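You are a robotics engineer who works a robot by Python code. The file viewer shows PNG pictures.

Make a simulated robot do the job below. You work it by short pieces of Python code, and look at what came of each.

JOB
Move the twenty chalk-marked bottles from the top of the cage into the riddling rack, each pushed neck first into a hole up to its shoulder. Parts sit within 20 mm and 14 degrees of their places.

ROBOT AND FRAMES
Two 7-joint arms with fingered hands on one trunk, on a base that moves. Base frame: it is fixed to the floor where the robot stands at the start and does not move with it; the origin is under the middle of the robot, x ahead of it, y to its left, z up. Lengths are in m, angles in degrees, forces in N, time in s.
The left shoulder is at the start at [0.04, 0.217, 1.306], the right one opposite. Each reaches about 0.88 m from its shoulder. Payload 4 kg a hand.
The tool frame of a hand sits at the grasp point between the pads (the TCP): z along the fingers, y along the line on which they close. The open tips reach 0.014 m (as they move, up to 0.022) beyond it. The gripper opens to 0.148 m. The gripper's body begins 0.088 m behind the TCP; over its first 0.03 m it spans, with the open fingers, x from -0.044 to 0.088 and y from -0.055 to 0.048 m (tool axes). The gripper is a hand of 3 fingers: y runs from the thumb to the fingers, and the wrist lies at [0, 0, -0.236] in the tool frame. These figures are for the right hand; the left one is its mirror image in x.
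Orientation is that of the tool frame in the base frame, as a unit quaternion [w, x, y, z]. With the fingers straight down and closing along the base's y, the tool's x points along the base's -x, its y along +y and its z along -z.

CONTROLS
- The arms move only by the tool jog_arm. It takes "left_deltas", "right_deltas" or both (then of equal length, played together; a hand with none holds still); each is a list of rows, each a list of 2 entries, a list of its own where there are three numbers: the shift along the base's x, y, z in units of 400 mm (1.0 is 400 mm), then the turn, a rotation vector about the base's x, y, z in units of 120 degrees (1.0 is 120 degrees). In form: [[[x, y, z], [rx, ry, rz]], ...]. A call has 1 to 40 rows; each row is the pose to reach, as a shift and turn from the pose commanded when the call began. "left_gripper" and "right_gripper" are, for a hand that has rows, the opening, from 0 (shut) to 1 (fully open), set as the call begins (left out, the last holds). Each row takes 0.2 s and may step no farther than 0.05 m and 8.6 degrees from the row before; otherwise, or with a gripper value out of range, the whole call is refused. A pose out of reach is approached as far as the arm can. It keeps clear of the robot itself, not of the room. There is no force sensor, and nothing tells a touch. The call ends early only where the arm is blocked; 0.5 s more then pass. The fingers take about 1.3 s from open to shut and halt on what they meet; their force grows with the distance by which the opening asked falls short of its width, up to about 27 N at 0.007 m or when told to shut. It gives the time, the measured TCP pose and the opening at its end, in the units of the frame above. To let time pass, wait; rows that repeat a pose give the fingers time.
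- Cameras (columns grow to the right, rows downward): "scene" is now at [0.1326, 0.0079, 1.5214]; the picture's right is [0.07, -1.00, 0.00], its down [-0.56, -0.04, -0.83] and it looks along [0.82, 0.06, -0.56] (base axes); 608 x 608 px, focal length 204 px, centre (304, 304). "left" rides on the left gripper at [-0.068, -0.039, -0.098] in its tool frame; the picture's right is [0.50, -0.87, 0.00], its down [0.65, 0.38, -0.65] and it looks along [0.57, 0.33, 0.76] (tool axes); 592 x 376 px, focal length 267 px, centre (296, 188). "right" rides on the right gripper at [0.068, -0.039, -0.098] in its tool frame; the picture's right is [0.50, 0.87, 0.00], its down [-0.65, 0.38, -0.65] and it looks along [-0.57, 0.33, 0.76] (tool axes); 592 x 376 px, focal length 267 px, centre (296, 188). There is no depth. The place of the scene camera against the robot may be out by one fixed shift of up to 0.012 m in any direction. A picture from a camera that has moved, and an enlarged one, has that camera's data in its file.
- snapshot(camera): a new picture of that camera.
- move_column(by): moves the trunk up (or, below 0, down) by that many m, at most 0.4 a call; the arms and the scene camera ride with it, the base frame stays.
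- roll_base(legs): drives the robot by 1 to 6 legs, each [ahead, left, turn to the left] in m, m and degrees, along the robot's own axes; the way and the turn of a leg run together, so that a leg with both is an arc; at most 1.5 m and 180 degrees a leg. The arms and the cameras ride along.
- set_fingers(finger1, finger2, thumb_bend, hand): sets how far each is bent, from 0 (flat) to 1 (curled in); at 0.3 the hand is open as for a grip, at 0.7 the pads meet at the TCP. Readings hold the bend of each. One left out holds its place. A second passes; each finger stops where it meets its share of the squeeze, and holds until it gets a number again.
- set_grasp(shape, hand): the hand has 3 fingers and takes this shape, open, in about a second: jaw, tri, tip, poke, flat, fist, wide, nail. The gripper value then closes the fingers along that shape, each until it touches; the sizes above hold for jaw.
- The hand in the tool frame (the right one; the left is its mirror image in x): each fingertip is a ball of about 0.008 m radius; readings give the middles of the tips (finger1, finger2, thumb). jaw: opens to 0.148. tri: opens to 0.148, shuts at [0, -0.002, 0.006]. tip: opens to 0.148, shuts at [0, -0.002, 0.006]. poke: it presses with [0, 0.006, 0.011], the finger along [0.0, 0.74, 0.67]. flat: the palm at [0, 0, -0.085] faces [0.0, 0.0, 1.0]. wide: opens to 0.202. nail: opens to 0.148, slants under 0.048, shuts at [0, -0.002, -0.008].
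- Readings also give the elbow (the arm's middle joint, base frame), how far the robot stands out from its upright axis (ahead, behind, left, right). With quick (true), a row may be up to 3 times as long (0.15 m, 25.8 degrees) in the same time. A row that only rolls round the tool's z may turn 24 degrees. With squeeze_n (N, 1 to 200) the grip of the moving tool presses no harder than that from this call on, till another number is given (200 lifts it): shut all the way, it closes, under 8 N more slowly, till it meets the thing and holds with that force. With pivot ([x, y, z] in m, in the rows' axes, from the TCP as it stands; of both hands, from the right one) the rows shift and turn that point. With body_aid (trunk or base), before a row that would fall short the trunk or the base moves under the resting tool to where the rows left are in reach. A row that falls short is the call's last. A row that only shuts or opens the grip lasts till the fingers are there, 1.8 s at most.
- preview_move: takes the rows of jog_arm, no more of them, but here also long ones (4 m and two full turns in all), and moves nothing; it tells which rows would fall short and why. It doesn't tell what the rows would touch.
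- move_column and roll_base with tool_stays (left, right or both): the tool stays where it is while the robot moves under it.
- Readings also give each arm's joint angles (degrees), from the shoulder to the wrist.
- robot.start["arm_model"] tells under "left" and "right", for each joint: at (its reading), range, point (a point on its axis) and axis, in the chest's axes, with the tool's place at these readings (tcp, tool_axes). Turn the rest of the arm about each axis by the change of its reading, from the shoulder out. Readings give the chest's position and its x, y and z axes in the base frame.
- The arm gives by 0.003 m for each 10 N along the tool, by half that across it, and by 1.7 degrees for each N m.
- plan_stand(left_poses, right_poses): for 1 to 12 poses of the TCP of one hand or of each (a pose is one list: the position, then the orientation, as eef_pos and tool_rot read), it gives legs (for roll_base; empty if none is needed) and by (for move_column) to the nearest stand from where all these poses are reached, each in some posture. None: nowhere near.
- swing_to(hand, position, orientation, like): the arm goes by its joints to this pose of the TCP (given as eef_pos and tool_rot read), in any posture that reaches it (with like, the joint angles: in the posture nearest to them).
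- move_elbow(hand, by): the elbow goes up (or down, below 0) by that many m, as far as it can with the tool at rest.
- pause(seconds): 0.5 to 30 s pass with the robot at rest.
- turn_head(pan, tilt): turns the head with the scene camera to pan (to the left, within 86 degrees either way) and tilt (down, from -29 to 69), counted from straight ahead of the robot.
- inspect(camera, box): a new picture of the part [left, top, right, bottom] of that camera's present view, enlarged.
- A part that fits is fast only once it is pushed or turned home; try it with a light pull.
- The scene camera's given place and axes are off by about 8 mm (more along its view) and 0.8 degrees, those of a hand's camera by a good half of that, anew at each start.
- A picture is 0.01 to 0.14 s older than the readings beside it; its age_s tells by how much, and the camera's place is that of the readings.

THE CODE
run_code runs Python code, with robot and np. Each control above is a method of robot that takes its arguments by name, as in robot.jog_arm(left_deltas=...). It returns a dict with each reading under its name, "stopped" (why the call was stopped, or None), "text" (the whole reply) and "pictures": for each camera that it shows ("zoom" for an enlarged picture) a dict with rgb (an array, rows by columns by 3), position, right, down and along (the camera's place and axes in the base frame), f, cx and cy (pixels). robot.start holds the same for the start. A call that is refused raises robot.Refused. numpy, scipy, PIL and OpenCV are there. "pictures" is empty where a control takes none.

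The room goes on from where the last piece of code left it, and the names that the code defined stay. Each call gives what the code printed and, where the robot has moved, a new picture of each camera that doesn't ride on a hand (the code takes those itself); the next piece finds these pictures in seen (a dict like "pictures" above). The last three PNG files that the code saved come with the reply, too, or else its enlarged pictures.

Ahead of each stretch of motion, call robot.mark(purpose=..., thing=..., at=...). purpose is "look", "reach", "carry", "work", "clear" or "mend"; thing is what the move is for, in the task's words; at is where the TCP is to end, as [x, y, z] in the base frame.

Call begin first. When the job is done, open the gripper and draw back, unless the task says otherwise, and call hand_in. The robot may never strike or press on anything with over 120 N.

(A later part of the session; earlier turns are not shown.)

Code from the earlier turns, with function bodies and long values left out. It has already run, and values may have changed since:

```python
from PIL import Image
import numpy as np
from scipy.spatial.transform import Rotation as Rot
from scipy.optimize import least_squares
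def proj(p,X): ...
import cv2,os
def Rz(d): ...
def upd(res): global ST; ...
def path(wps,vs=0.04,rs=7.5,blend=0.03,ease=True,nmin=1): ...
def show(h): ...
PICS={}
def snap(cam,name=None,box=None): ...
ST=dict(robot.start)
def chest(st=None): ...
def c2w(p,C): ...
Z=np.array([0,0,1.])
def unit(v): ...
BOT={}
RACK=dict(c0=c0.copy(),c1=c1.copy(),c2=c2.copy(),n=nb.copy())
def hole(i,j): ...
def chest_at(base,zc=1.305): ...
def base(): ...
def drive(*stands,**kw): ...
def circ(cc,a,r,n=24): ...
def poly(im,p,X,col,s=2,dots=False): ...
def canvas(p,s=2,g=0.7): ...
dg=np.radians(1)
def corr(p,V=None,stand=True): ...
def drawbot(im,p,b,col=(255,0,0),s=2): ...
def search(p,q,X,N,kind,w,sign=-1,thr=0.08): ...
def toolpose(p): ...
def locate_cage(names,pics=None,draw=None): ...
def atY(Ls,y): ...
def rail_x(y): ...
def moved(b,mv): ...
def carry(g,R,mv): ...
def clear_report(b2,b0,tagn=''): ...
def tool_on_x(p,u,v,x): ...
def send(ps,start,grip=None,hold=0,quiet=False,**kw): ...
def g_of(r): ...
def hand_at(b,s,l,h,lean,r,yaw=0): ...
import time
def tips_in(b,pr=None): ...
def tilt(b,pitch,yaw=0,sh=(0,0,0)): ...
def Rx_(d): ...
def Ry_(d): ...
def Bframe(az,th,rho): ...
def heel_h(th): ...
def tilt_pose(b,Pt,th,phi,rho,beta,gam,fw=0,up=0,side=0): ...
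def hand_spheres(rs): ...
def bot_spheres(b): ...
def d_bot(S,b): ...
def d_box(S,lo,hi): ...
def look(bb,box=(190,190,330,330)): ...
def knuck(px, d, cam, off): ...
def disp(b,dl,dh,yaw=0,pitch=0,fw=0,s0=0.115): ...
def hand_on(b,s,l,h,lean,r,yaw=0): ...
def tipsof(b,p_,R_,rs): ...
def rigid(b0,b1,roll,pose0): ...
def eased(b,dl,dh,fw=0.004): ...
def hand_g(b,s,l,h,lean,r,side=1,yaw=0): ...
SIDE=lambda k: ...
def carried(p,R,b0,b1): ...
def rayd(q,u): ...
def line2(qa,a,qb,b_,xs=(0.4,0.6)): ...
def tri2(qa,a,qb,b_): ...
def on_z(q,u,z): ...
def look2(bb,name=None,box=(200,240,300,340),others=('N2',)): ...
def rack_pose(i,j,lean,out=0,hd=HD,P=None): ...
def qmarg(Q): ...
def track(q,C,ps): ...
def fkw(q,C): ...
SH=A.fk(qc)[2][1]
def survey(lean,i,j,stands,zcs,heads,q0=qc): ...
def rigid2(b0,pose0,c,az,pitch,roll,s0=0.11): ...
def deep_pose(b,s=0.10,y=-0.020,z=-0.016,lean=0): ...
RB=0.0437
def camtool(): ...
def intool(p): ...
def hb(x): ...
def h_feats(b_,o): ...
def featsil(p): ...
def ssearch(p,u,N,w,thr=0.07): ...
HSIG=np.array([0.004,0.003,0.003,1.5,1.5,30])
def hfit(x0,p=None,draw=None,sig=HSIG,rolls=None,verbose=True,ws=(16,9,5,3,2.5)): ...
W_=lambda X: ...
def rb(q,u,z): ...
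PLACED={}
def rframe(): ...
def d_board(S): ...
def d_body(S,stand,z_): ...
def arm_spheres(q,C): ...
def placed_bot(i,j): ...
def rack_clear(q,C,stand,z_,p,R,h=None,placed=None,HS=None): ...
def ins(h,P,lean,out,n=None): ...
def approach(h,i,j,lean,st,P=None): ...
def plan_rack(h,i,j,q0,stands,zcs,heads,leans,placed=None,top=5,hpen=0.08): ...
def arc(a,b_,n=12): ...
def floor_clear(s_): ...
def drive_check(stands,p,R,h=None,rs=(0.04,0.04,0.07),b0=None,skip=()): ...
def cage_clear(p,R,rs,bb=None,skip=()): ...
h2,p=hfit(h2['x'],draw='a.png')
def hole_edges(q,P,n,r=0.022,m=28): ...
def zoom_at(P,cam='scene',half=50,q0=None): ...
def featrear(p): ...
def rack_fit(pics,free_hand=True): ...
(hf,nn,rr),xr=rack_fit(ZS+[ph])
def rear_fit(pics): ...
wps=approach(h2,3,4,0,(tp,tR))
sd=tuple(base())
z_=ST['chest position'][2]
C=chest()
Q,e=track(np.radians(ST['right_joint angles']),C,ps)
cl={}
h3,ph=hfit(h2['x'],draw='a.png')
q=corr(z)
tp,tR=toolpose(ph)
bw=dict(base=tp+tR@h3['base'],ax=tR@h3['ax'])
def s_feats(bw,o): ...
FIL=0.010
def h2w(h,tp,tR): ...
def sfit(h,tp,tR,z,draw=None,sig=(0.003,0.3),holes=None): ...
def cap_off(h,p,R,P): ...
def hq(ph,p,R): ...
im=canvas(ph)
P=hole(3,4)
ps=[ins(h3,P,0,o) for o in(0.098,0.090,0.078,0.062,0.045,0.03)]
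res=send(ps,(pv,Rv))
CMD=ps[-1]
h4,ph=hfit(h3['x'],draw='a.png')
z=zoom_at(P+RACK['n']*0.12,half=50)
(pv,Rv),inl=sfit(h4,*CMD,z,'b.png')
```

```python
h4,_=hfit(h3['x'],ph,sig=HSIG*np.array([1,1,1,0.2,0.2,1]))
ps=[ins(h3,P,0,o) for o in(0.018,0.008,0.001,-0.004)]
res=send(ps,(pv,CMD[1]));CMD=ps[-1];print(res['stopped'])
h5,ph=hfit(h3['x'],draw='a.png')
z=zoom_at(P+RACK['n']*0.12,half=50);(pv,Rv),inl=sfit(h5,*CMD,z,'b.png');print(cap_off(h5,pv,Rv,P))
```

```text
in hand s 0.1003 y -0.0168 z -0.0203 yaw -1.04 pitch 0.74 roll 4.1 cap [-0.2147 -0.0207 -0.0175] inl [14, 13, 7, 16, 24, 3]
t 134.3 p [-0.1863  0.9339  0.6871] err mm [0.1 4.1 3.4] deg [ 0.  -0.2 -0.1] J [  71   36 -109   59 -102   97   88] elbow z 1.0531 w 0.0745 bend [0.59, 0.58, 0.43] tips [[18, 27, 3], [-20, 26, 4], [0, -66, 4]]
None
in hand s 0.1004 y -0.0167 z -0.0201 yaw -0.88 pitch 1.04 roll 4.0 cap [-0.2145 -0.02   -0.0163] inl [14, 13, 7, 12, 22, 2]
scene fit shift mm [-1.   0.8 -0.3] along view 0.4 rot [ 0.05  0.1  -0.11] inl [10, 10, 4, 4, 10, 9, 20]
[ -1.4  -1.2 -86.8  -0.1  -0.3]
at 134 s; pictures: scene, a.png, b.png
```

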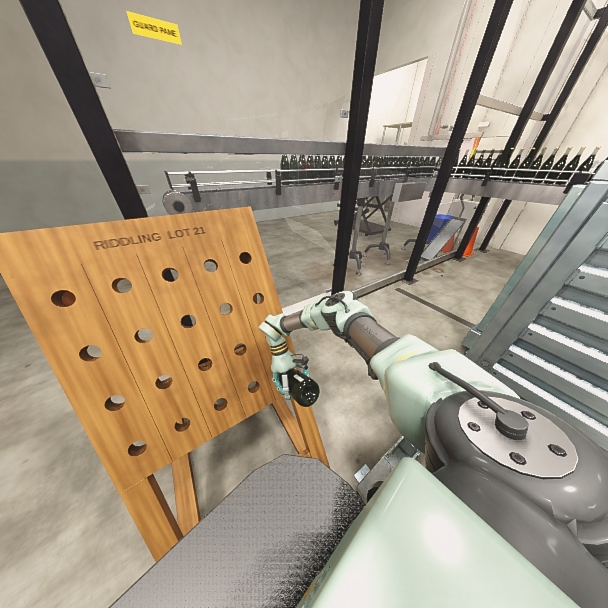

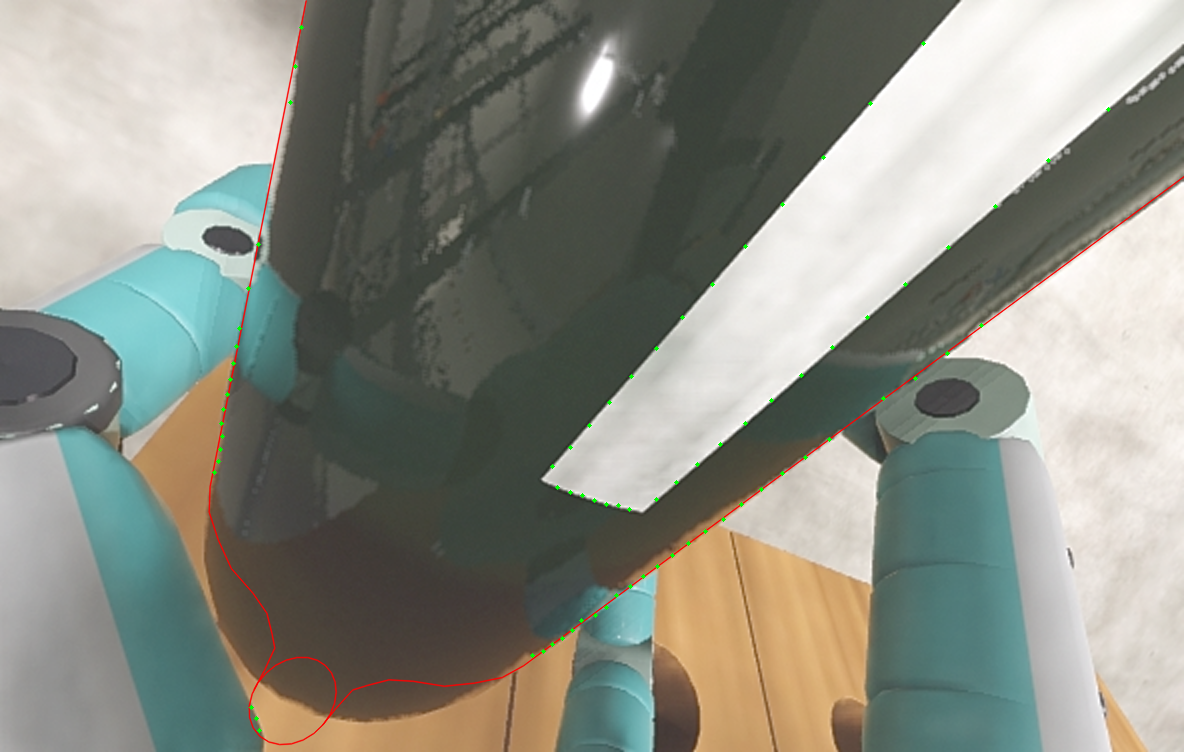

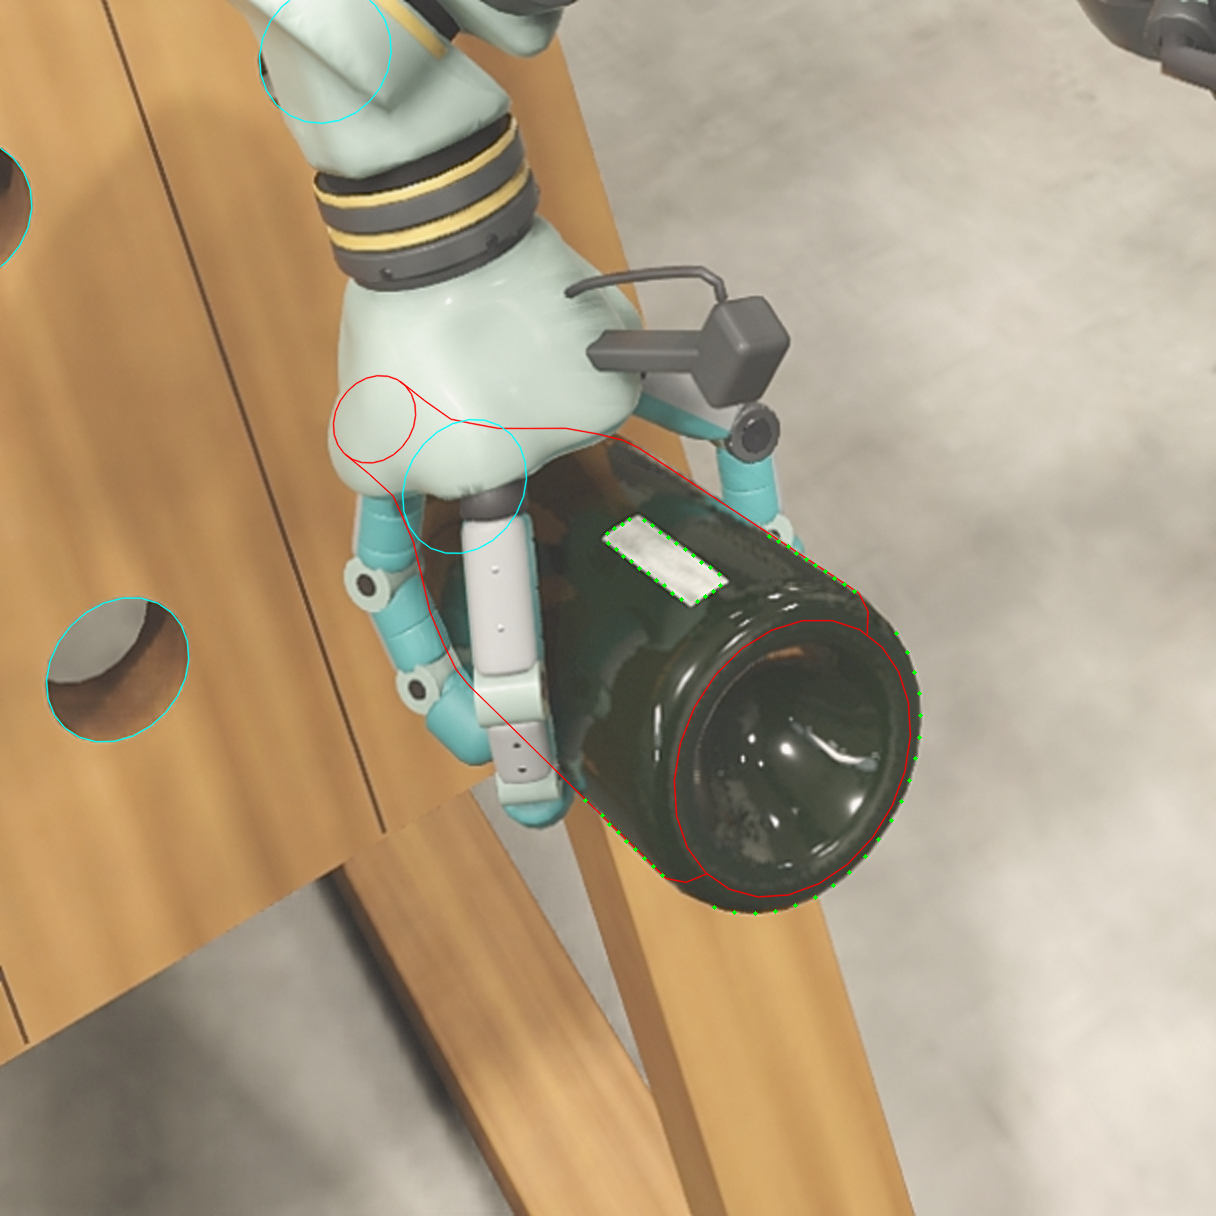

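```python
for o in(-0.012,-0.019,-0.026):
    ps=[ins(h3,P,0,o)]
    res=send(ps,(pv,CMD[1]));CMD=ps[-1]
    h5,ph=hfit(h3['x'],draw='a.png',sig=HSIG*np.array([1,1,1,0.4,0.4,1]))
    z=zoom_at(P+RACK['n']*0.12,half=50);(pv,Rv),inl=sfit(h5,*CMD,z,'b.png');co=cap_off(h5,pv,Rv,P);print(o,co)
    if -co[2]<(0.082-o)*1000-1.5: break
```

```text
t 135.0 p [-0.1871  0.936   0.6852] err mm [-0.5 -0.7  5.5] deg [ 0.3 -0.5 -0.4] J [  70   35 -109   57 -102   98   87] elbow z 1.0489 w 0.0741 bend [0.59, 0.59, 0.43] tips [[20, 27, 3], [-19, 26, 4], [0, -66, 4]]
in hand s 0.1011 y -0.0167 z -0.0203 yaw -0.59 pitch 0.71 roll 4.1 cap [-0.2139 -0.0189 -0.0176] inl [14, 13, 7, 14, 24, 3]
scene fit shift mm [ 0.3 -2.9 -0.1] along view -1.2 rot [ 0.08  0.1  -0.14] inl [10, 10, 4, 4, 10, 9, 20]
-0.012 [ -1.1  -1.5 -90.6  -0.3   0. ]
at 135 s; pictures: scene, a.png, b.png
```

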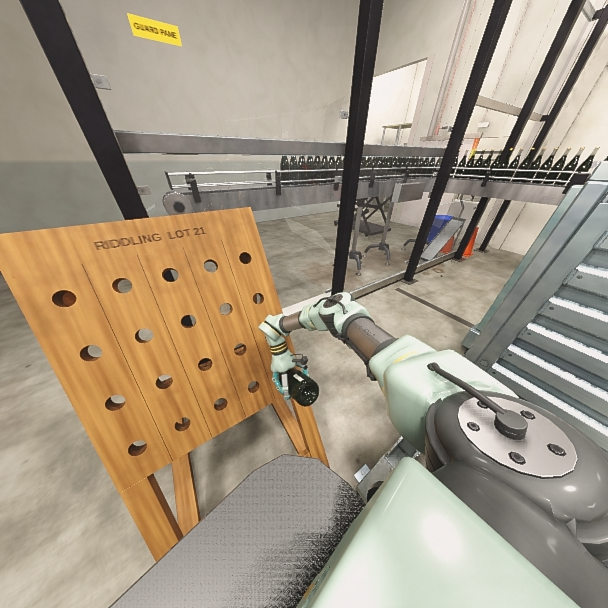

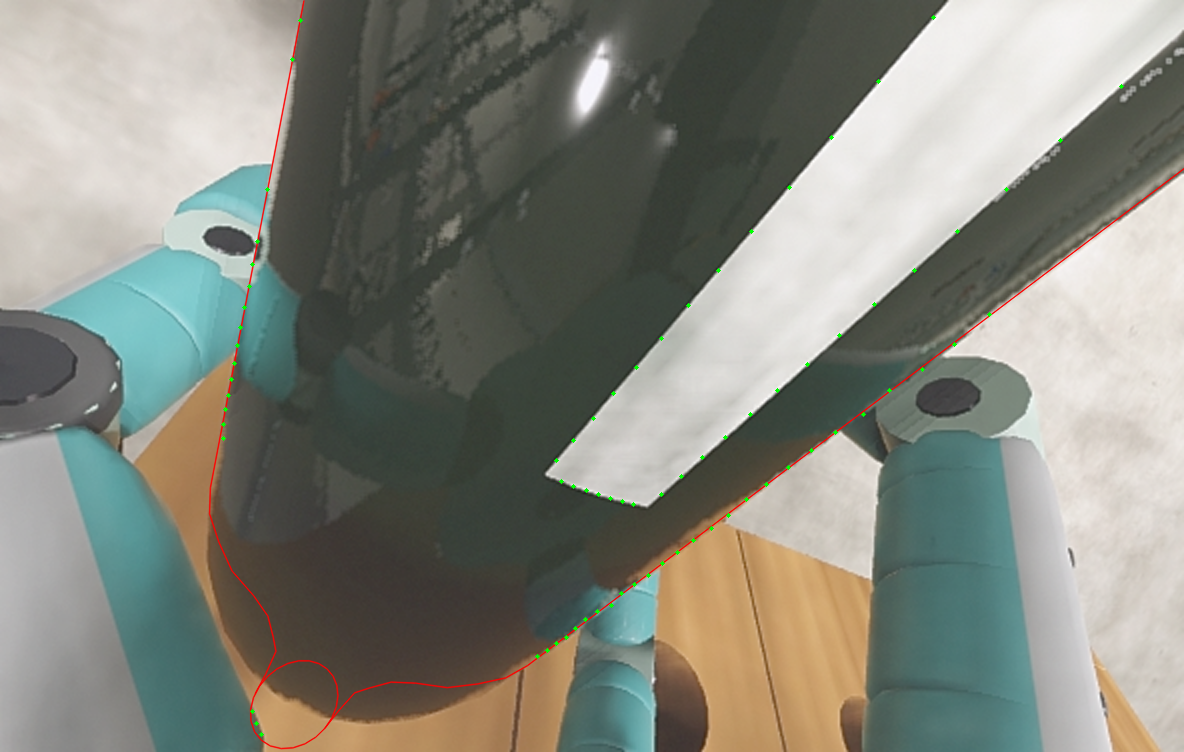

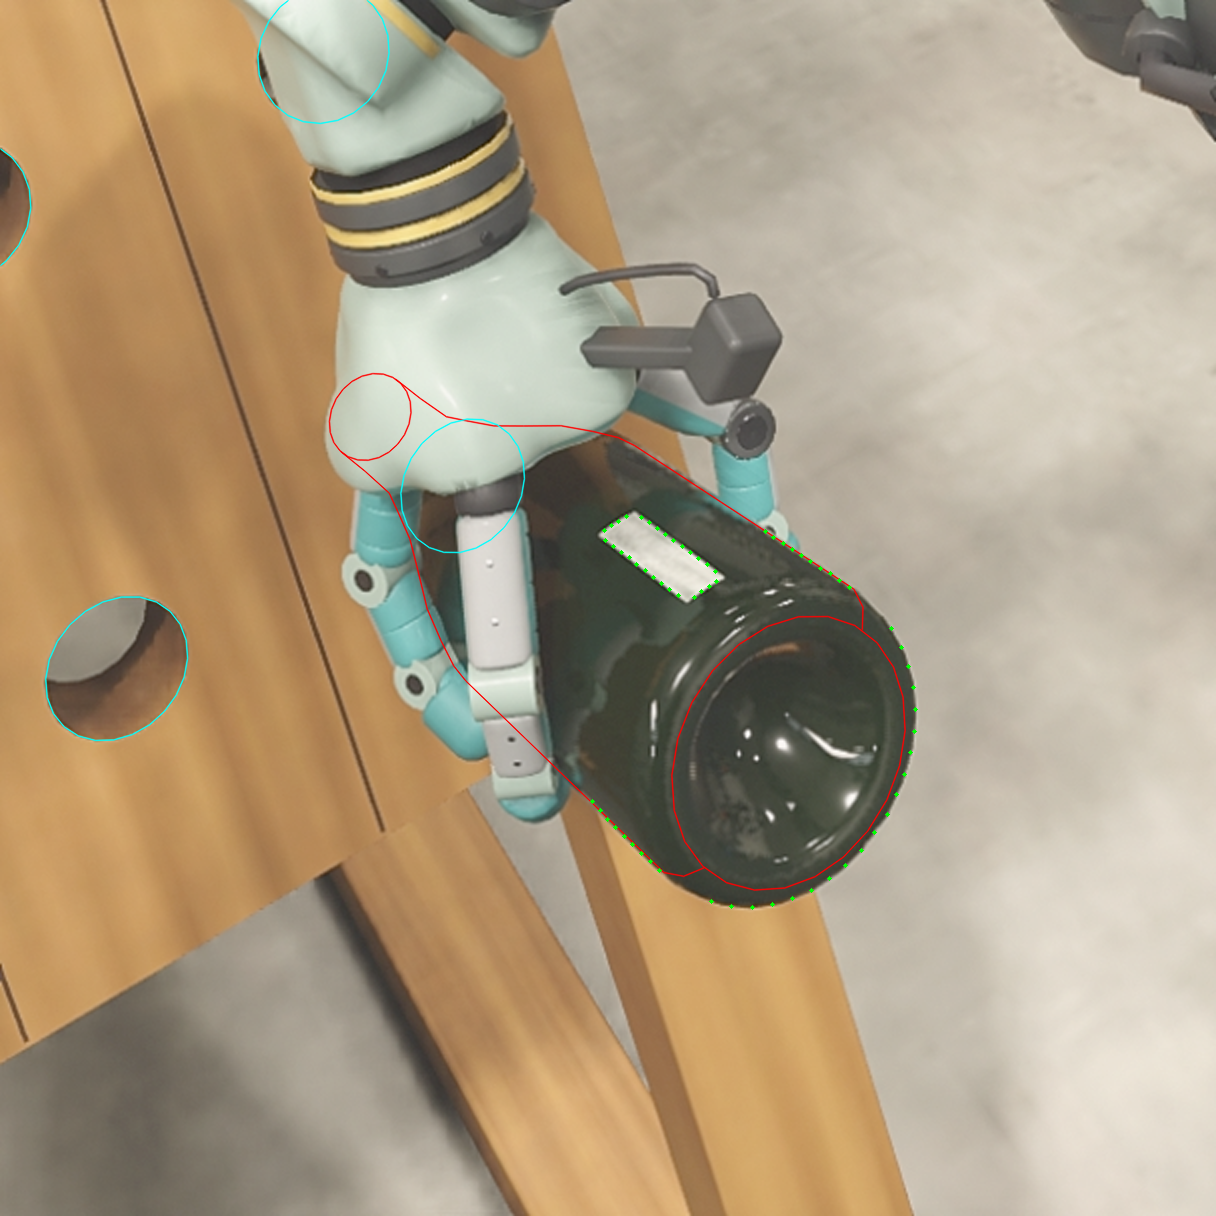

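```python
SEAT=0.2255
def tilted(h,P,lean,out,t):
    ex,eu,n=rframe();return ins(h,P,lean,out,n=n*np.cos(t*dg)-eu*np.sin(t*dg))
cur=CMD
ps=[tilted(h3,P,0,-0.003,1.5),tilted(h3,P,0,-0.002,3.0)]
print(cur[0],ps[0][0],ps[1][0])
res=send(ps,cur);CMD=ps[-1]
h5,ph=hfit(h5['x'],sig=HSIG*np.array([1,1,1,0.6,0.6,1]))
robot.mark(purpose='clear',thing='chalk-marked bottle in the rack',at=(CMD[0]+rframe()[1]*0.1).tolist())
res=send([CMD],CMD,grip=0.93)
h6,ph=hfit(h5['x']+np.array([0,0,0.008,0,-4,0]),draw='a.png',sig=HSIG*np.array([1,1,3,1,3,1]),ws=(30,16,9,5,3))
z=zoom_at(P+RACK['n']*0.12,half=50);(pv,Rv),inl=sfit(h6,*CMD,z,'b.png');print(cap_off(h6,pv,Rv,P))
```

```text
[-0.1866  0.9367  0.6797] [-0.1866  0.9343  0.6774] [-0.1865  0.9324  0.6747]
t 135.9 p [-0.1863  0.9335  0.6793] err mm [0.2 1.1 4.6] deg [ 0.3 -0.5 -0.1] J [  70   37 -108   63 -104   93   92] elbow z 1.0518 w 0.0741 bend [0.59, 0.59, 0.43] tips [[18, 27, 3], [-19, 26, 4], [0, -66, 4]]
in hand s 0.1006 y -0.0164 z -0.0202 yaw -0.76 pitch 1.08 roll 3.6 cap [-0.2144 -0.0192 -0.0161] inl [14, 13, 7, 11, 23, 3]
t 138.1 p [-0.1869  0.9343  0.6776] err mm [-0.4  1.9  2.9] deg [ 0.4 -0.4 -0. ] J [  70   37 -108   62 -104   93   92] elbow z 1.0458 w 0.138 bend [0.32, 0.33, 0.33] tips [[67, 39, 6], [-66, 40, 6], [0, -77, 6]]
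in hand s 0.1050 y -0.0164 z -0.0121 yaw -0.93 pitch -1.17 roll 4.3 cap [-0.2099 -0.0198 -0.0164] inl [9, 10, 7, 18, 16, 1]
scene fit shift mm [-0.   0.4 -1.2] along view 1.2 rot [ 0.09  0.07 -0.1 ] inl [10, 10, 4, 0, 10, 9, 20]
[ -0.5   2.5 -87.6  -0.    4.9]
at 138 s; pictures: scene, a.png, b.png
```

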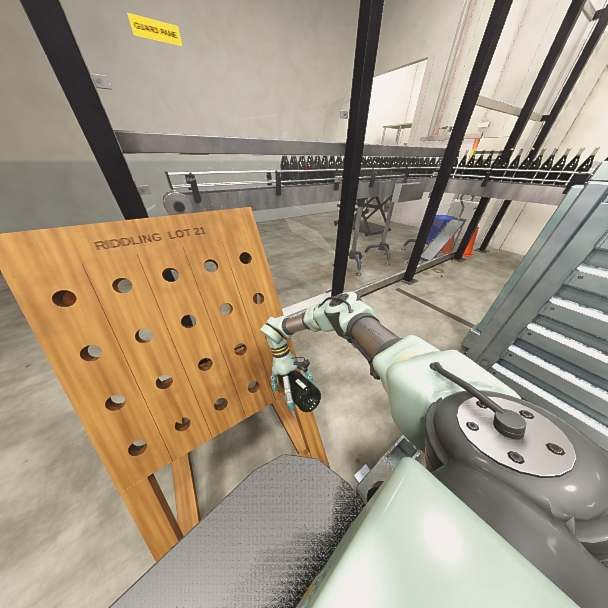

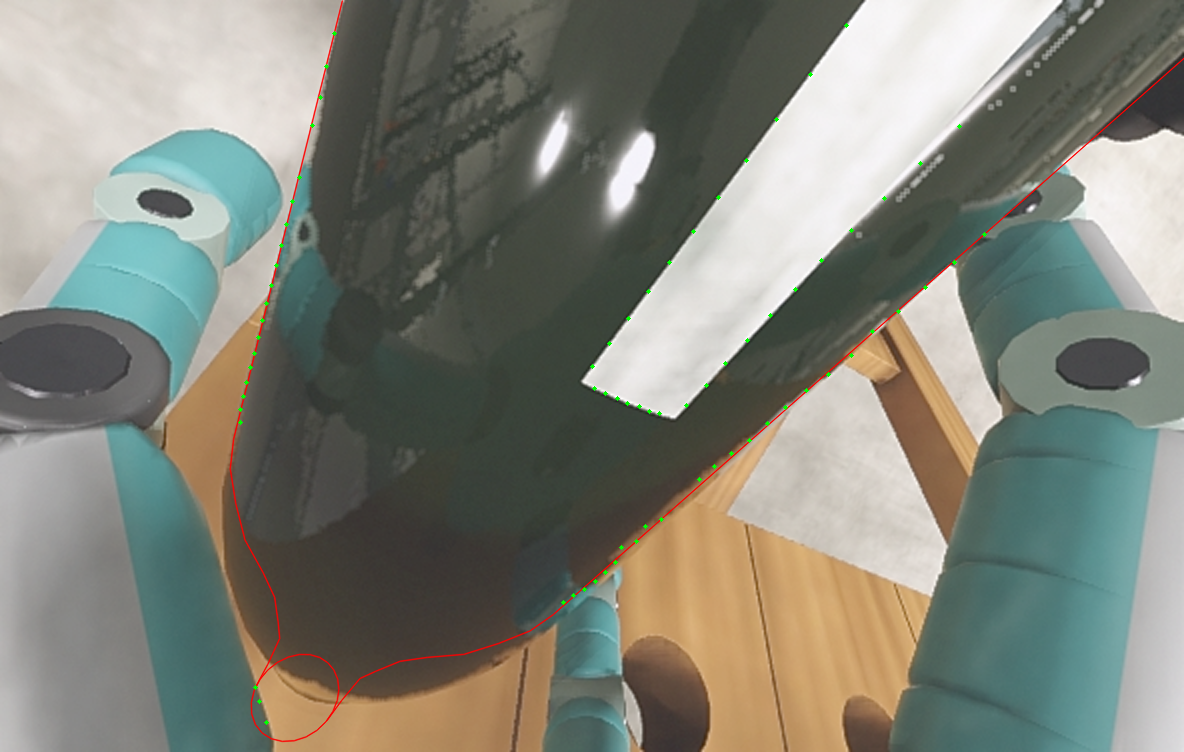

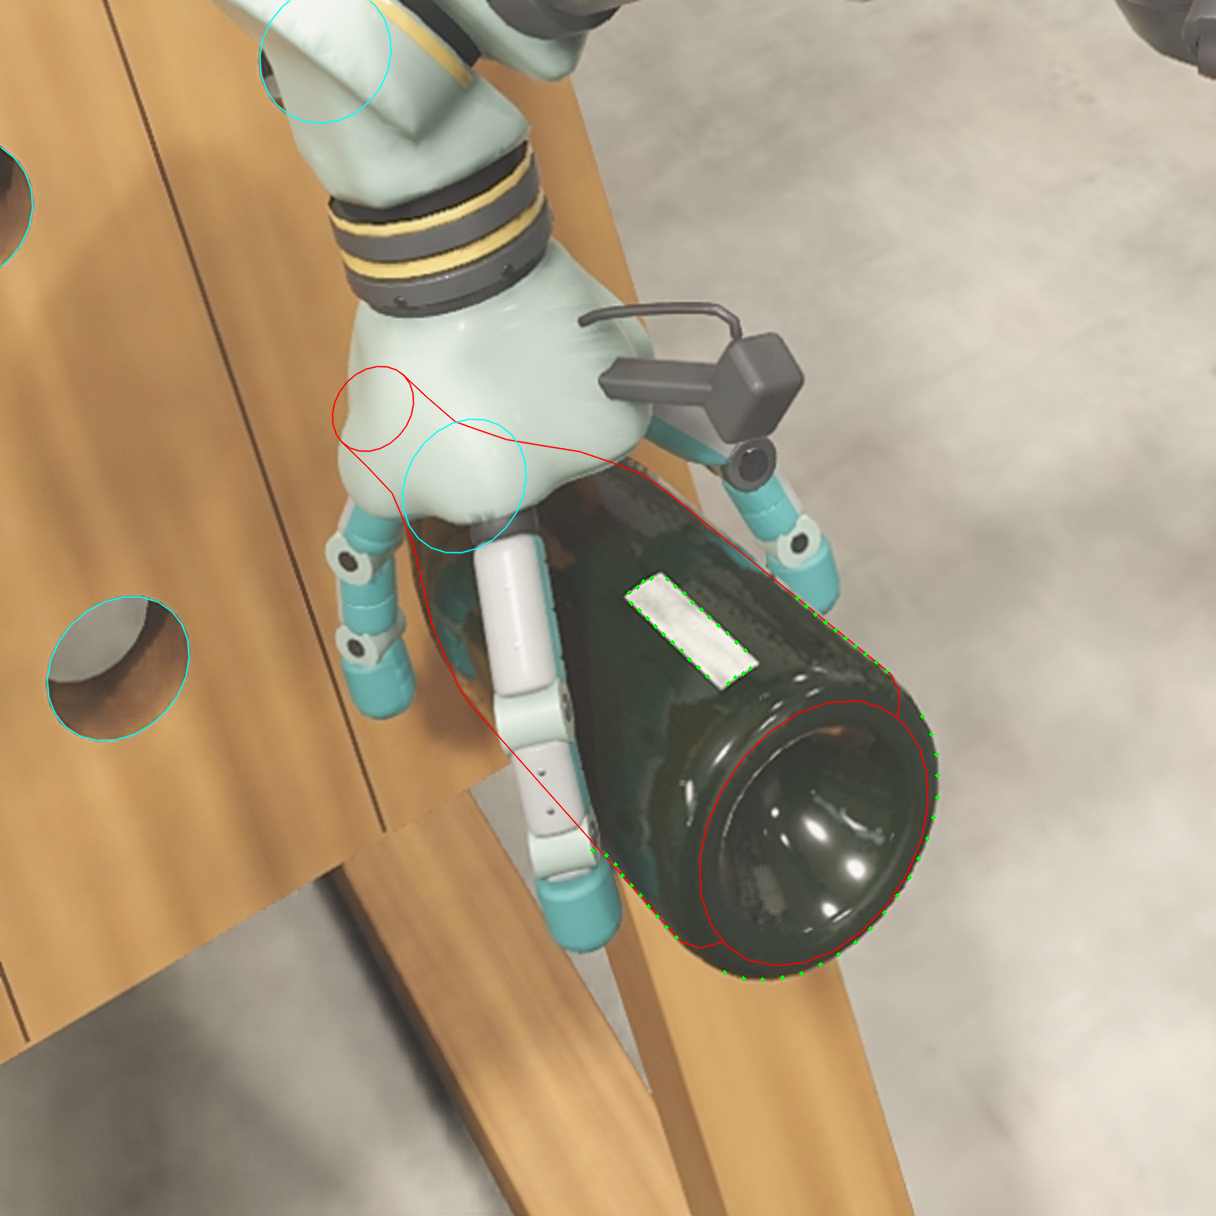

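```python
def rest_bot(i,j):
    ex,eu,n=rframe();t=5*dg;m=n*np.cos(t)-eu*np.sin(t);return dict(base=hole(i,j)+m*0.227-eu*0.003,ax=-m)
PLACED[3,4]=rest_bot(3,4)
ZMAX=1.335;RN=0.0705;GN=g_of(0.0717);SN=0.103
def fvec(b): return unit(np.cross(Z,b['ax']))
def azof(b): return np.degrees(np.arctan2(b['ax'][1],b['ax'][0]))
def nip_pose(b,up=0.0,lean=24.5): return hand_on(b,SN,-0.0475+min(up,0.03)*0.22,0.0236+up,lean,RN)
def stage_bot(k):
    b=BOT[k]
    if k[0]=='N':
        p=b['base']+fvec(b)*0.095;x=rail_x(p[1])+0.0035;return dict(base=p+b['ax']*(x-p[0]),ax=b['ax'])
    return dict(base=b['base']+fvec(b)*0.095,ax=b['ax'])
def shift_keys(k,sb):
    b=BOT[k];c0=b['base']+b['ax']*0.1;c1=sb['base']+sb['ax']*0.1;d=c1-c0
    return [(c0+Z*0.016+b['ax']*0.0015,1.5,0),(c0+d*0.03+Z*0.044+b['ax']*0.0015,5,-3),(c0+d*0.3+Z*0.053,5.5,-7),(c0+d*0.72+Z*0.053,5.5,-12),(c0+d*0.98+Z*0.042,4,-16),(c1+Z*0.016,1,-18),(c1-Z*0.001,0,-19)]
def pick_wps(k,sb=None):
    b=BOT[k];sb=sb or stage_bot(k);n_=nip_pose(b);wps=[nip_pose(b,0.03),n_]
    wps+=[rigid2(b,n_,c,azof(b),pt,ro,0.1)[0] for c,pt,ro in shift_keys(k,sb)]
    d=deep_pose(sb,z=-0.014);return wps+[d,(d[0]+Z*0.068,d[1])]
def pre_pose(k): return nip_pose(BOT[k],0.085,20)
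def rel(pose_,stand,z_): M=Rz(stand[2]);return M.T@(pose_[0]-np.array([stand[0],stand[1],z_])),M.T@pose_[1]
def unrel(pose_,stand,z_): M=Rz(stand[2]);return np.array([stand[0],stand[1],z_])+M@pose_[0],M@pose_[1]
def retreat_wps(cur,end):
    ex,eu,n=rframe();return [cur,(cur[0]-cur[1][:,2]*0.045,cur[1]),(cur[0]-cur[1][:,2]*0.10+n*0.06,cur[1]),end]
def plan_cage(k,cur,q0,stands,top=4,sb=None):
    sd0=tuple(base());z0=ST['chest position'][2];C0=chest_at(sd0,z0);out=[]
    for sd in stands:
        C=chest_at(sd,ZMAX);pk=pick_wps(k,sb)
        if max(np.linalg.norm(p-R[:,2]*0.236-c2w(SH,C)) for p,R in pk)>0.63: continue
        end=unrel(rel(pre_pose(k),sd,ZMAX),sd0,z0)
        ps1=path(retreat_wps(cur,end),vs=0.07,rs=13,blend=0,ease=False);Q1,e1=track(q0,C0,ps1)
        if e1>0.002: continue
        Q2,e2=track(Q1[-1],C,pk)
        if e2>0.002: continue
        m=qmarg(np.vstack([Q1[3:],Q2]));elz=min(arm_spheres(q,C)[2,2] for q in Q2)
        cl=min(min(rack_clear(q,C0,sd0,z0,p,R,None,HS=hand_spheres([0.075]*3))[kk] for kk in('board','hbody')) for q,(p,R) in zip(Q1,ps1))
        out.append((round(min(m.min(),22)+6*sd[1]+0.03*sd[2]-max(0,1.45-elz)*200-max(0,0.02-cl)*1000,1),round(m.min()),int(m.min(0).argmin()+1),sd,round(elz,2),int(cl*1000),np.degrees(Q2[-1]).round().astype(int).tolist()))
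    out.sort(key=lambda t:-t[0]);return out[:top]
t0=time.time();qn=np.radians(ST['right_joint angles'])
CST=[(x,y,hd_) for x in(-0.10,-0.05) for y in(0.25,0.16,0.07) for hd_ in(30,40,50,60)]
for r in plan_cage('N2',CMD,qn,CST,6): print(r)
print(time.time()-t0,stage_bot('N2'),BOT['N2'])
```

```text
(np.float64(23.9), 21, 6, (-0.05, 0.25, 30), np.float64(1.46), 61, [117, 10, -96, 66, -108, 125, 132])
(np.float64(22.7), 20, 6, (-0.05, 0.25, 40), np.float64(1.45), 64, [118, 24, -95, 79, -111, 127, 139])
(np.float64(22.4), 20, 6, (-0.1, 0.25, 40), np.float64(1.45), 64, [118, 23, -100, 68, -112, 127, 128])
(np.float64(22.1), 20, 6, (-0.1, 0.25, 30), np.float64(1.46), 61, [117, 7, -101, 52, -108, 126, 119])
(np.float64(19.7), 17, 6, (-0.05, 0.16, 50), np.float64(1.45), 64, [118, 23, -99, 68, -112, 127, 138])
(np.float64(19.1), 17, 6, (-0.05, 0.16, 40), np.float64(1.46), 61, [117, 7, -101, 53, -109, 126, 129])
2.451122522354126 {'base': array([0.3374, 0.4636, 1.2722]), 'ax': array([0.9996, 0.0295, 0.    ])} {'base': array([0.3334, 0.3685, 1.2722]), 'ax': array([0.9996, 0.0295, 0.    ]), 'roll': np.float64(0.12682527749257186)}
at 138 s; pictures: none, as the robot has not moved
```

```python
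BOT['N2']['base']=BOT['N2']['base']+BOT['N2']['ax']*0.003
def back_to_cage(k,sd,cur,grip=GN,hold=0,via=None):
    sd0=tuple(base());z0=ST['chest position'][2];end=unrel(rel(pre_pose(k),sd,ZMAX),sd0,z0)
    ps=path(retreat_wps(cur,end),vs=0.046,rs=8,blend=0.03)
    ps=[((cur[0]*0.6+ps[0][0]*0.4),cur[1])]+ps
    C=chest();Q,e=track(np.radians(ST['right_joint angles']),C,ps);cl={}
    for q_,(p_,R_) in zip(Q,ps):
        for kk,v in rack_clear(q_,C,sd0,z0,p_,R_,None,HS=hand_spheres([0.076]*3)).items(): cl[kk]=min(cl.get(kk,999),int(v*1000))
    route=[via or (min(sd[0]-0.30,-0.40),min(sd[1],0.27),sd[2]+8),sd]
    dc=drive_check(route,end[0]+Z*(ZMAX-z0),end[1],None,[0.072]*3)
    print('rows',len(ps),'e %.4f'%e,'margin',qmarg(Q).min().round(),cl,dc)
    assert e<0.002 and cl['board']>12 and cl['hbody']>20 and min(dc.values())>8
    res=send(ps,cur,grip=grip,hold=hold);assert not res['stopped'],res['stopped']
    PICS['after']=snap('scene')
    robot.mark(purpose='reach',thing='next chalk-marked bottle on the cage',at=nip_pose(BOT[k])[0].tolist())
    if z0<ZMAX-0.02: res=upd(robot.move_column(by=round(min(ST['trunk travel left (down, up)'][1],ZMAX-z0),3)))
    res=drive(*route);assert not res['stopped'],res['stopped']
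    show('right')
def target_fit(k,draw='a.png',b=None,x0=None):
    """hand pose from the picture of the bottle that lies in its groove"""
    b=b or BOT[k];p=snap('right');tp,tR=toolpose(p);a=tR.T@b['ax'];B0=tR.T@(b['base']-tp);s=-B0[0]/a[0];c=B0+a*s
    x0=[s,c[1],c[2],np.degrees(np.arctan(a[1]/-a[0])),np.degrees(np.arctan(a[2]/-a[0])),0]
    h,_=hfit(x0,p,draw,sig=np.array([0.008,0.004,0.003,0.4,0.25,30]),rolls=np.arange(-70,70,1.))
    Rc=Rot.align_vectors([b['ax']],[tR@h['ax']])[0].as_matrix();Rv=Rot.from_rotvec(0.7*Rot.from_matrix(Rc).as_rotvec()).as_matrix()@tR
    pv=b['base']+b['ax']*0.1-Rv@(h['base']+h['ax']*0.1)
    print('  hand seen - given mm',((pv-tp)*1000).round(1),'deg',np.degrees(Rot.from_matrix(Rc).as_rotvec()).round(2))
    return pv,Rv,h
back_to_cage('N2',(-0.10,0.25,40),CMD)
pv,Rv,h=target_fit('N2')
Image.fromarray(canvas(PICS['after'])).save('b.png')
```

```text
rows 14 e 0.0002 margin 20.0 {'board': 44, 'hbody': 200, 'placed': -1} {'floor': 27, 'front': 51, 'side': 68, 'low': 50, 'top': 36}
t 142.2 p [-0.2872  0.9834  1.1837] err mm [-0.4  1.9  2.1] deg [ 0.4 -0.4  0.1] J [ 131   19 -124   66 -111  143  107] elbow z 1.3821 w 0.1247 bend [0.36, 0.36, 0.37] tips [[62, 36, 6], [-61, 35, 6], [1, -72, 6]]
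drive [[-0.182, -0.079, -52.2], [0.216, -0.209, -8.0]] -> [-0.0996  0.2487 40.    ] err [ 0.0004 -0.0013  0.    ] dt 5.2
right t 150.2 p [0.4379 0.4041 1.3565] q [0.008, -0.018, 0.984, -0.176] w 0.1247 bend [0.36, 0.36, 0.37] J [131.3, 18.7, -123.9, 66.7, -110.4, 143.0, 107.1] elbow [0.3426, 0.2163, 1.5528] base [-0.0996, 0.2487, 40.0] chest z 1.3315
in hand s 0.1076 y -0.0017 z 0.0876 yaw -0.42 pitch 0.52 roll 3.9 cap [-0.2074 -0.0033  0.0895] inl [12, 9, 6, 18, 26, 12]
  hand seen - given mm [ 4.3 -1.4 -3.2] deg [-0.    0.11  0.  ]
at 150 s; pictures: scene, a.png, b.png
```

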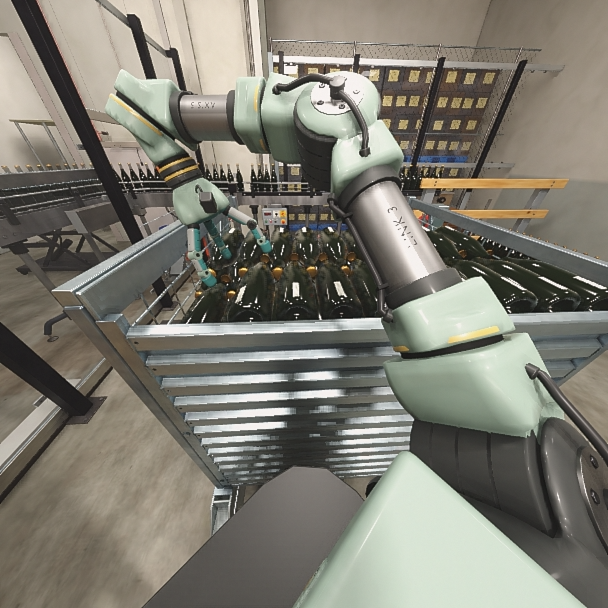

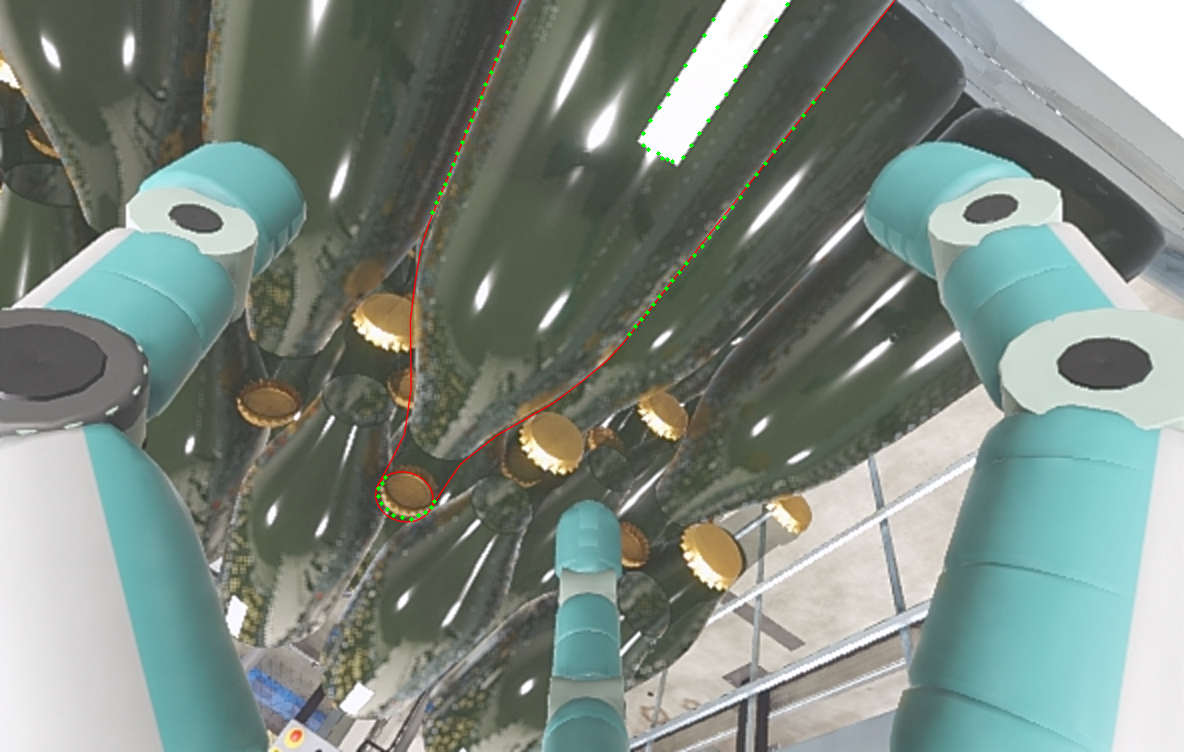

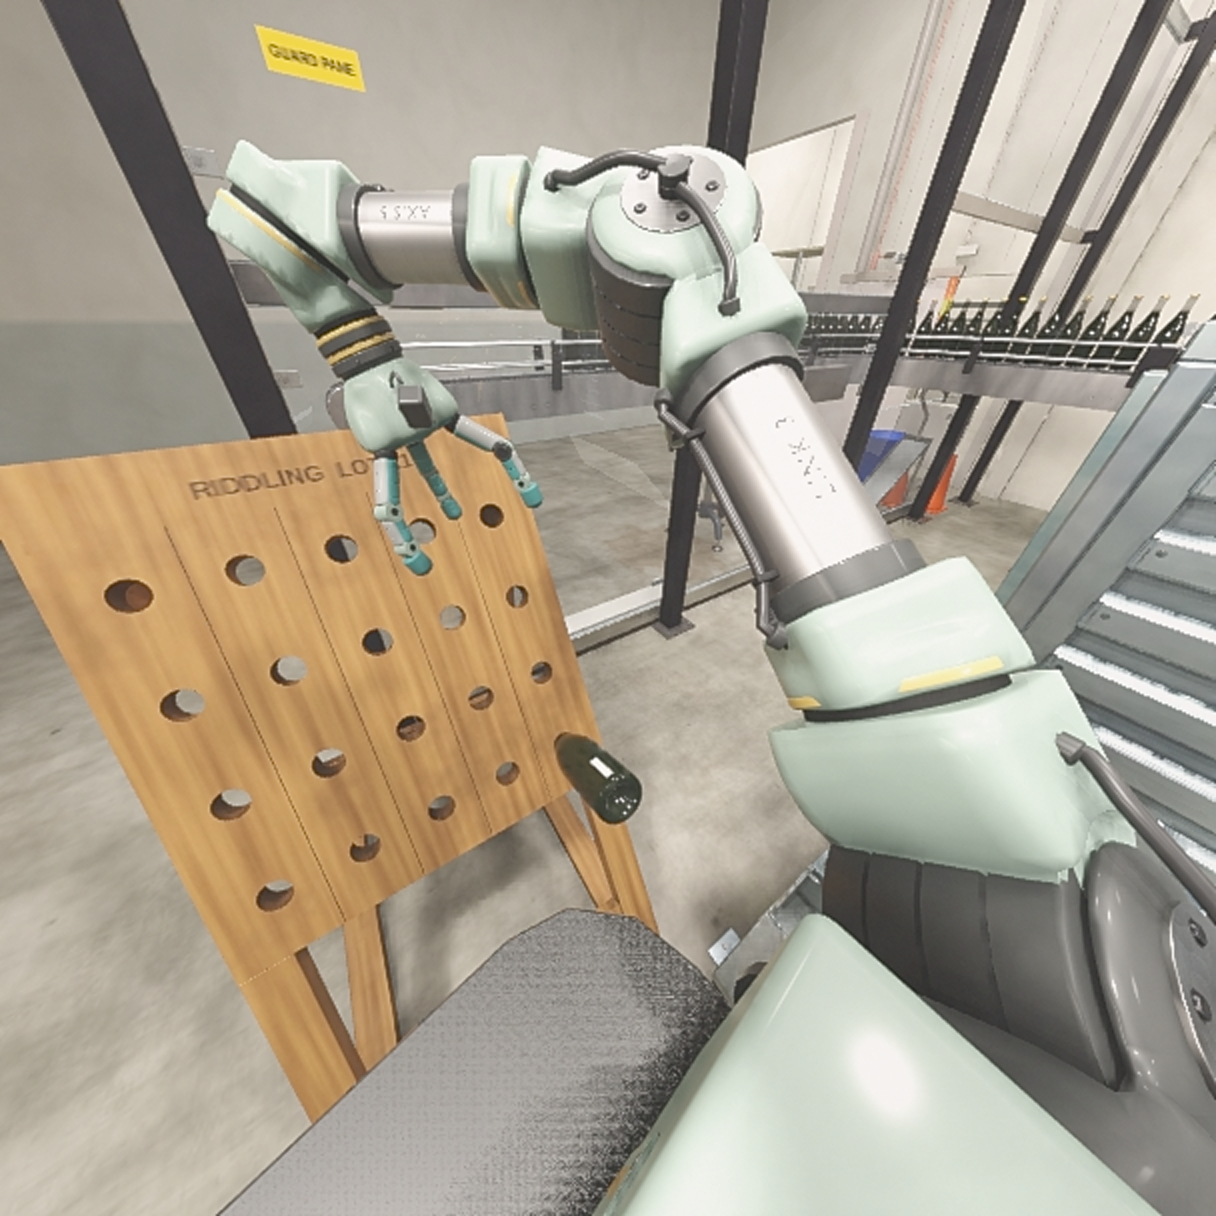

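```python
def defl():
    t=np.array(ST['right_fingertips']);return [round((t[i,1]*0.866-abs(t[i,0])*0.5)*1000,1) for i in(0,1)]
def do_nip(k,pv,Rv,h):
    b=BOT[k];n_=nip_pose(b)
    ps=path([(pv,Rv),nip_pose(b,0.028),nip_pose(b,0.008)],vs=0.024,rs=6,blend=0.008)+[n_]
    robot.mark(purpose='reach',thing='chalk-marked bottle on the cage',at=n_[0].tolist())
    res=send(ps,(pv,Rv));assert not res['stopped'],res['stopped']
    h0,p=hfit([SN,-0.021,0.002,0,0,h['x'][5]+4.5],sig=np.array([0.003,0.003,0.003,0.8,0.8,10]),rolls=h['x'][5]+np.arange(-12,12,1.))
    assert abs(h0['x'][1]+0.021)<0.004 and h0['x'][2]<0.0055,'nip pose off'
    res=send([n_],n_,grip=0.35,quiet=True);print('  close1',ST['clock'],ST['right_bend'],defl())
    c_=(n_[0]+Z*0.003,n_[1]);res=send([c_]*3,n_,grip=0.3);print('  close2',defl())
    h1,p=hfit(h0['x'],draw='a.png',sig=np.array([0.003,0.003,0.003,0.8,0.8,10]))
    return c_,h1
_=locate_cage(['N3','N4','F1','F2','F3']);print(pv)
CMD,h=do_nip('N2',pv,Rv,h)
```

```text
cage shift mm [-0.6  1.2  0.6] [0.   0.12 0.05] sd [0.7 0.8 1. ] n 146 | tool seen [0.4387 0.4036 1.3566] cam-given [0.4378 0.4049 1.3571] read [0.4379 0.4041 1.3565]
[0.4421 0.4035 1.3538]
t 151.8 p [0.4358 0.3922 1.2688] err mm [-3.   1.9  4.9] deg [ 0.1 -0.3  0. ] J [ 122   24 -119   79 -112  136  123] elbow z 1.503 w 0.1245 bend [0.36, 0.36, 0.37] tips [[62, 36, 6], [-61, 35, 6], [1, -72, 6]]
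in hand s 0.1006 y -0.0185 z 0.0044 yaw 0.05 pitch 0.52 roll -0.7 cap [-0.2143 -0.0183  0.0064] inl [13, 11, 7, 20, 24, 11]
  close1 153.0 [0.48, 0.41, 0.38] [np.float64(2.3), np.float64(0.6)]
t 153.9 p [0.436  0.3924 1.2683] err mm [-2.8  2.1  1.4] deg [ 0.3 -0.2 -0. ] J [ 122   24 -119   78 -112  136  122] elbow z 1.5054 w 0.0812 bend [0.57, 0.53, 0.41] tips [[23, 28, 3], [-29, 28, 5], [1, -68, 5]]
  close2 [np.float64(12.6), np.float64(10.0)]
in hand s 0.0999 y -0.0188 z 0.0055 yaw 0.12 pitch 0.29 roll -0.1 cap [-0.2151 -0.0183  0.0066] inl [13, 11, 7, 17, 23, 10]
at 154 s; pictures: scene, a.png
```

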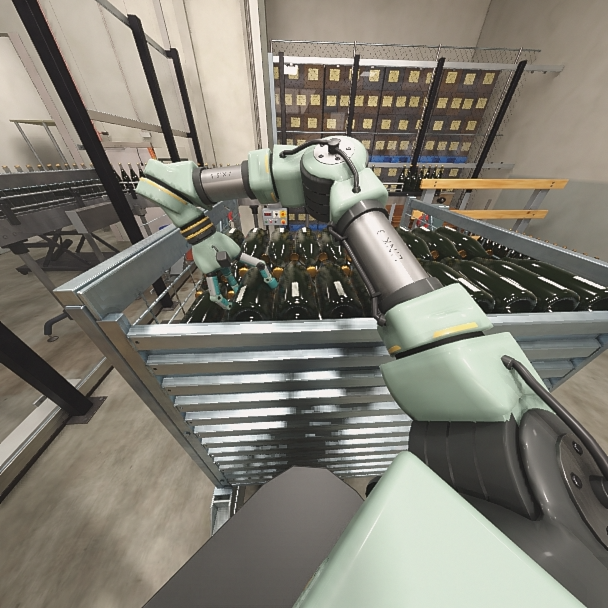

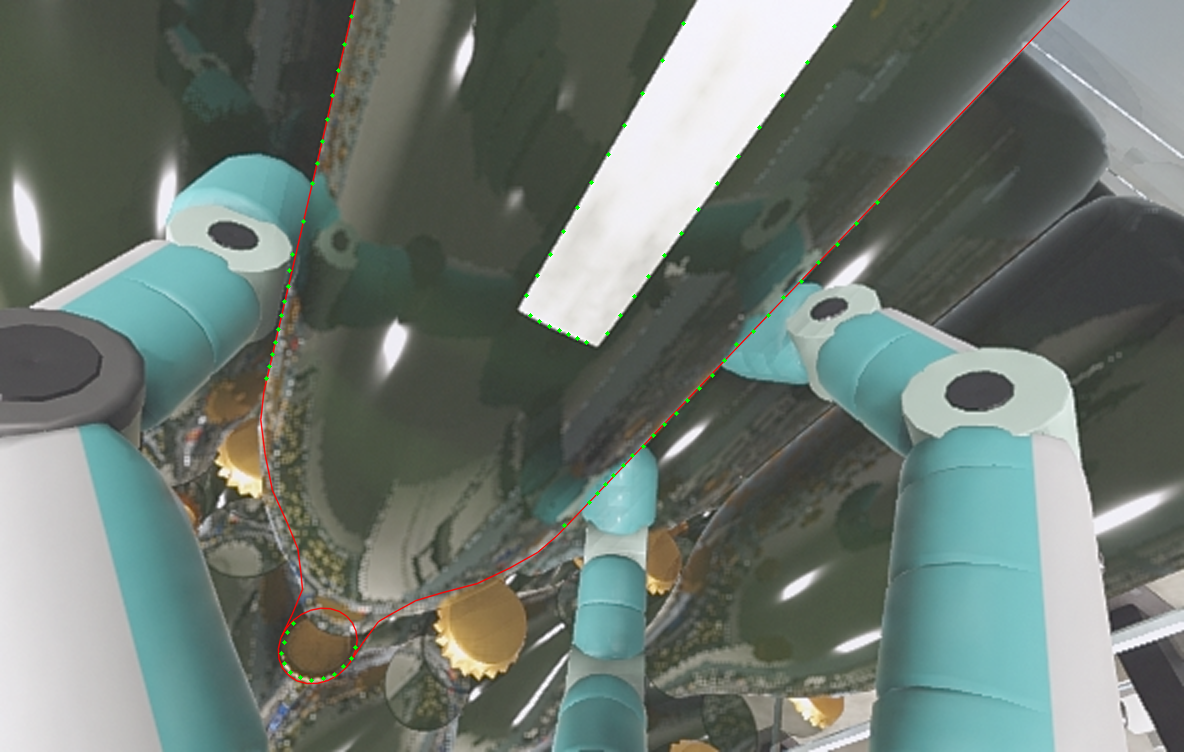

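```python
def world_tool(b,h,Rh):
    Rc=Rot.align_vectors([b['ax']],[Rh@h['ax']])[0].as_rotvec();R=Rot.from_rotvec(0.6*Rc).as_matrix()@Rh
    return b['base']+b['ax']*0.1-R@(h['base']+h['ax']*0.1),R
def do_shift(k,cur,h,sb=None,keys=None):
    b=BOT[k];sb=sb or stage_bot(k);st=world_tool(b,h,cur[1])
    keys=keys or shift_keys(k,sb)
    wps=[rigid2(b,st,c,azof(b),pt,ro,0.1)[0] for c,pt,ro in keys]
    def mix(a,b_,t): return a[0]+(b_[0]-a[0])*t,Rot.from_rotvec(t*Rot.from_matrix(b_[1]@a[1].T).as_rotvec()).as_matrix()@a[1]
    ps=[mix(st,wps[0],t) for t in(0.15,0.45)]+[wps[0]]+path(wps[:-1],vs=0.022,rs=5,blend=0.008,ease=False)+[mix(wps[-2],wps[-1],0.7),wps[-1]]
    cl={}
    for p_,R_ in ps[3:-3]:
        for kk,v in cage_clear(p_,R_,[.04,.04,.07],h2w(h,p_,R_),(k,)).items(): cl[kk]=min(cl.get(kk,999),v)
    Q,e=track(np.radians(ST['right_joint angles']),chest(),ps);print('  rows',len(ps),cl,'margin',qmarg(Q).min().round());assert e<0.002 and cl['side']>3
    robot.mark(purpose='carry',thing='chalk-marked bottle, into the free groove for a deeper grip',at=ps[-1][0].tolist())
    res=send(ps,st);assert not res['stopped'],res['stopped']
    h1,p=hfit(h['x'],draw='a.png',sig=np.array([0.003,0.003,0.003,1.5,2,10]))
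    bw=h2w(h1,*ps[-1]);print('  staged off mm',((bw['base']+bw['ax']*0.1-sb['base']-sb['ax']*0.1)*1000).round(1),'ax',(bw['ax']-sb['ax']).round(3))
    return ps[-1],h1,sb
CMD,h,sb=do_shift('N2',CMD,h)
z=zoom_at(sb['base']+sb['ax']*0.12,half=55);q=corr(z);im=canvas(q);drawbot(im,q,sb);Image.fromarray(im).save('b.png')
```

```text
rows 12 {'front': 57, 'side': 58, 'low': 39, 'top': 22, 'b_top': 15, 'b_side': 68, 'b_rail': 7} margin 26.0
t 156.9 p [0.4384 0.4864 1.2782] err mm [1.7 0.6 3.3] deg [-0.  -0.3  0.3] J [ 117   22 -105   70 -110  124  131] elbow z 1.4829 w 0.0775 bend [0.59, 0.56, 0.42] tips [[18, 26, 2], [-23, 28, 3], [0, -67, 4]]
in hand s 0.0993 y -0.0187 z 0.0089 yaw -0.31 pitch 0.61 roll 2.5 cap [-0.2157 -0.0199  0.0112] inl [14, 12, 7, 18, 21, 11]
  staged off mm [ 0.6 -0.3 -4.4] ax [ 0.    -0.007 -0.007]
at 157 s; pictures: scene, a.png, b.png
```

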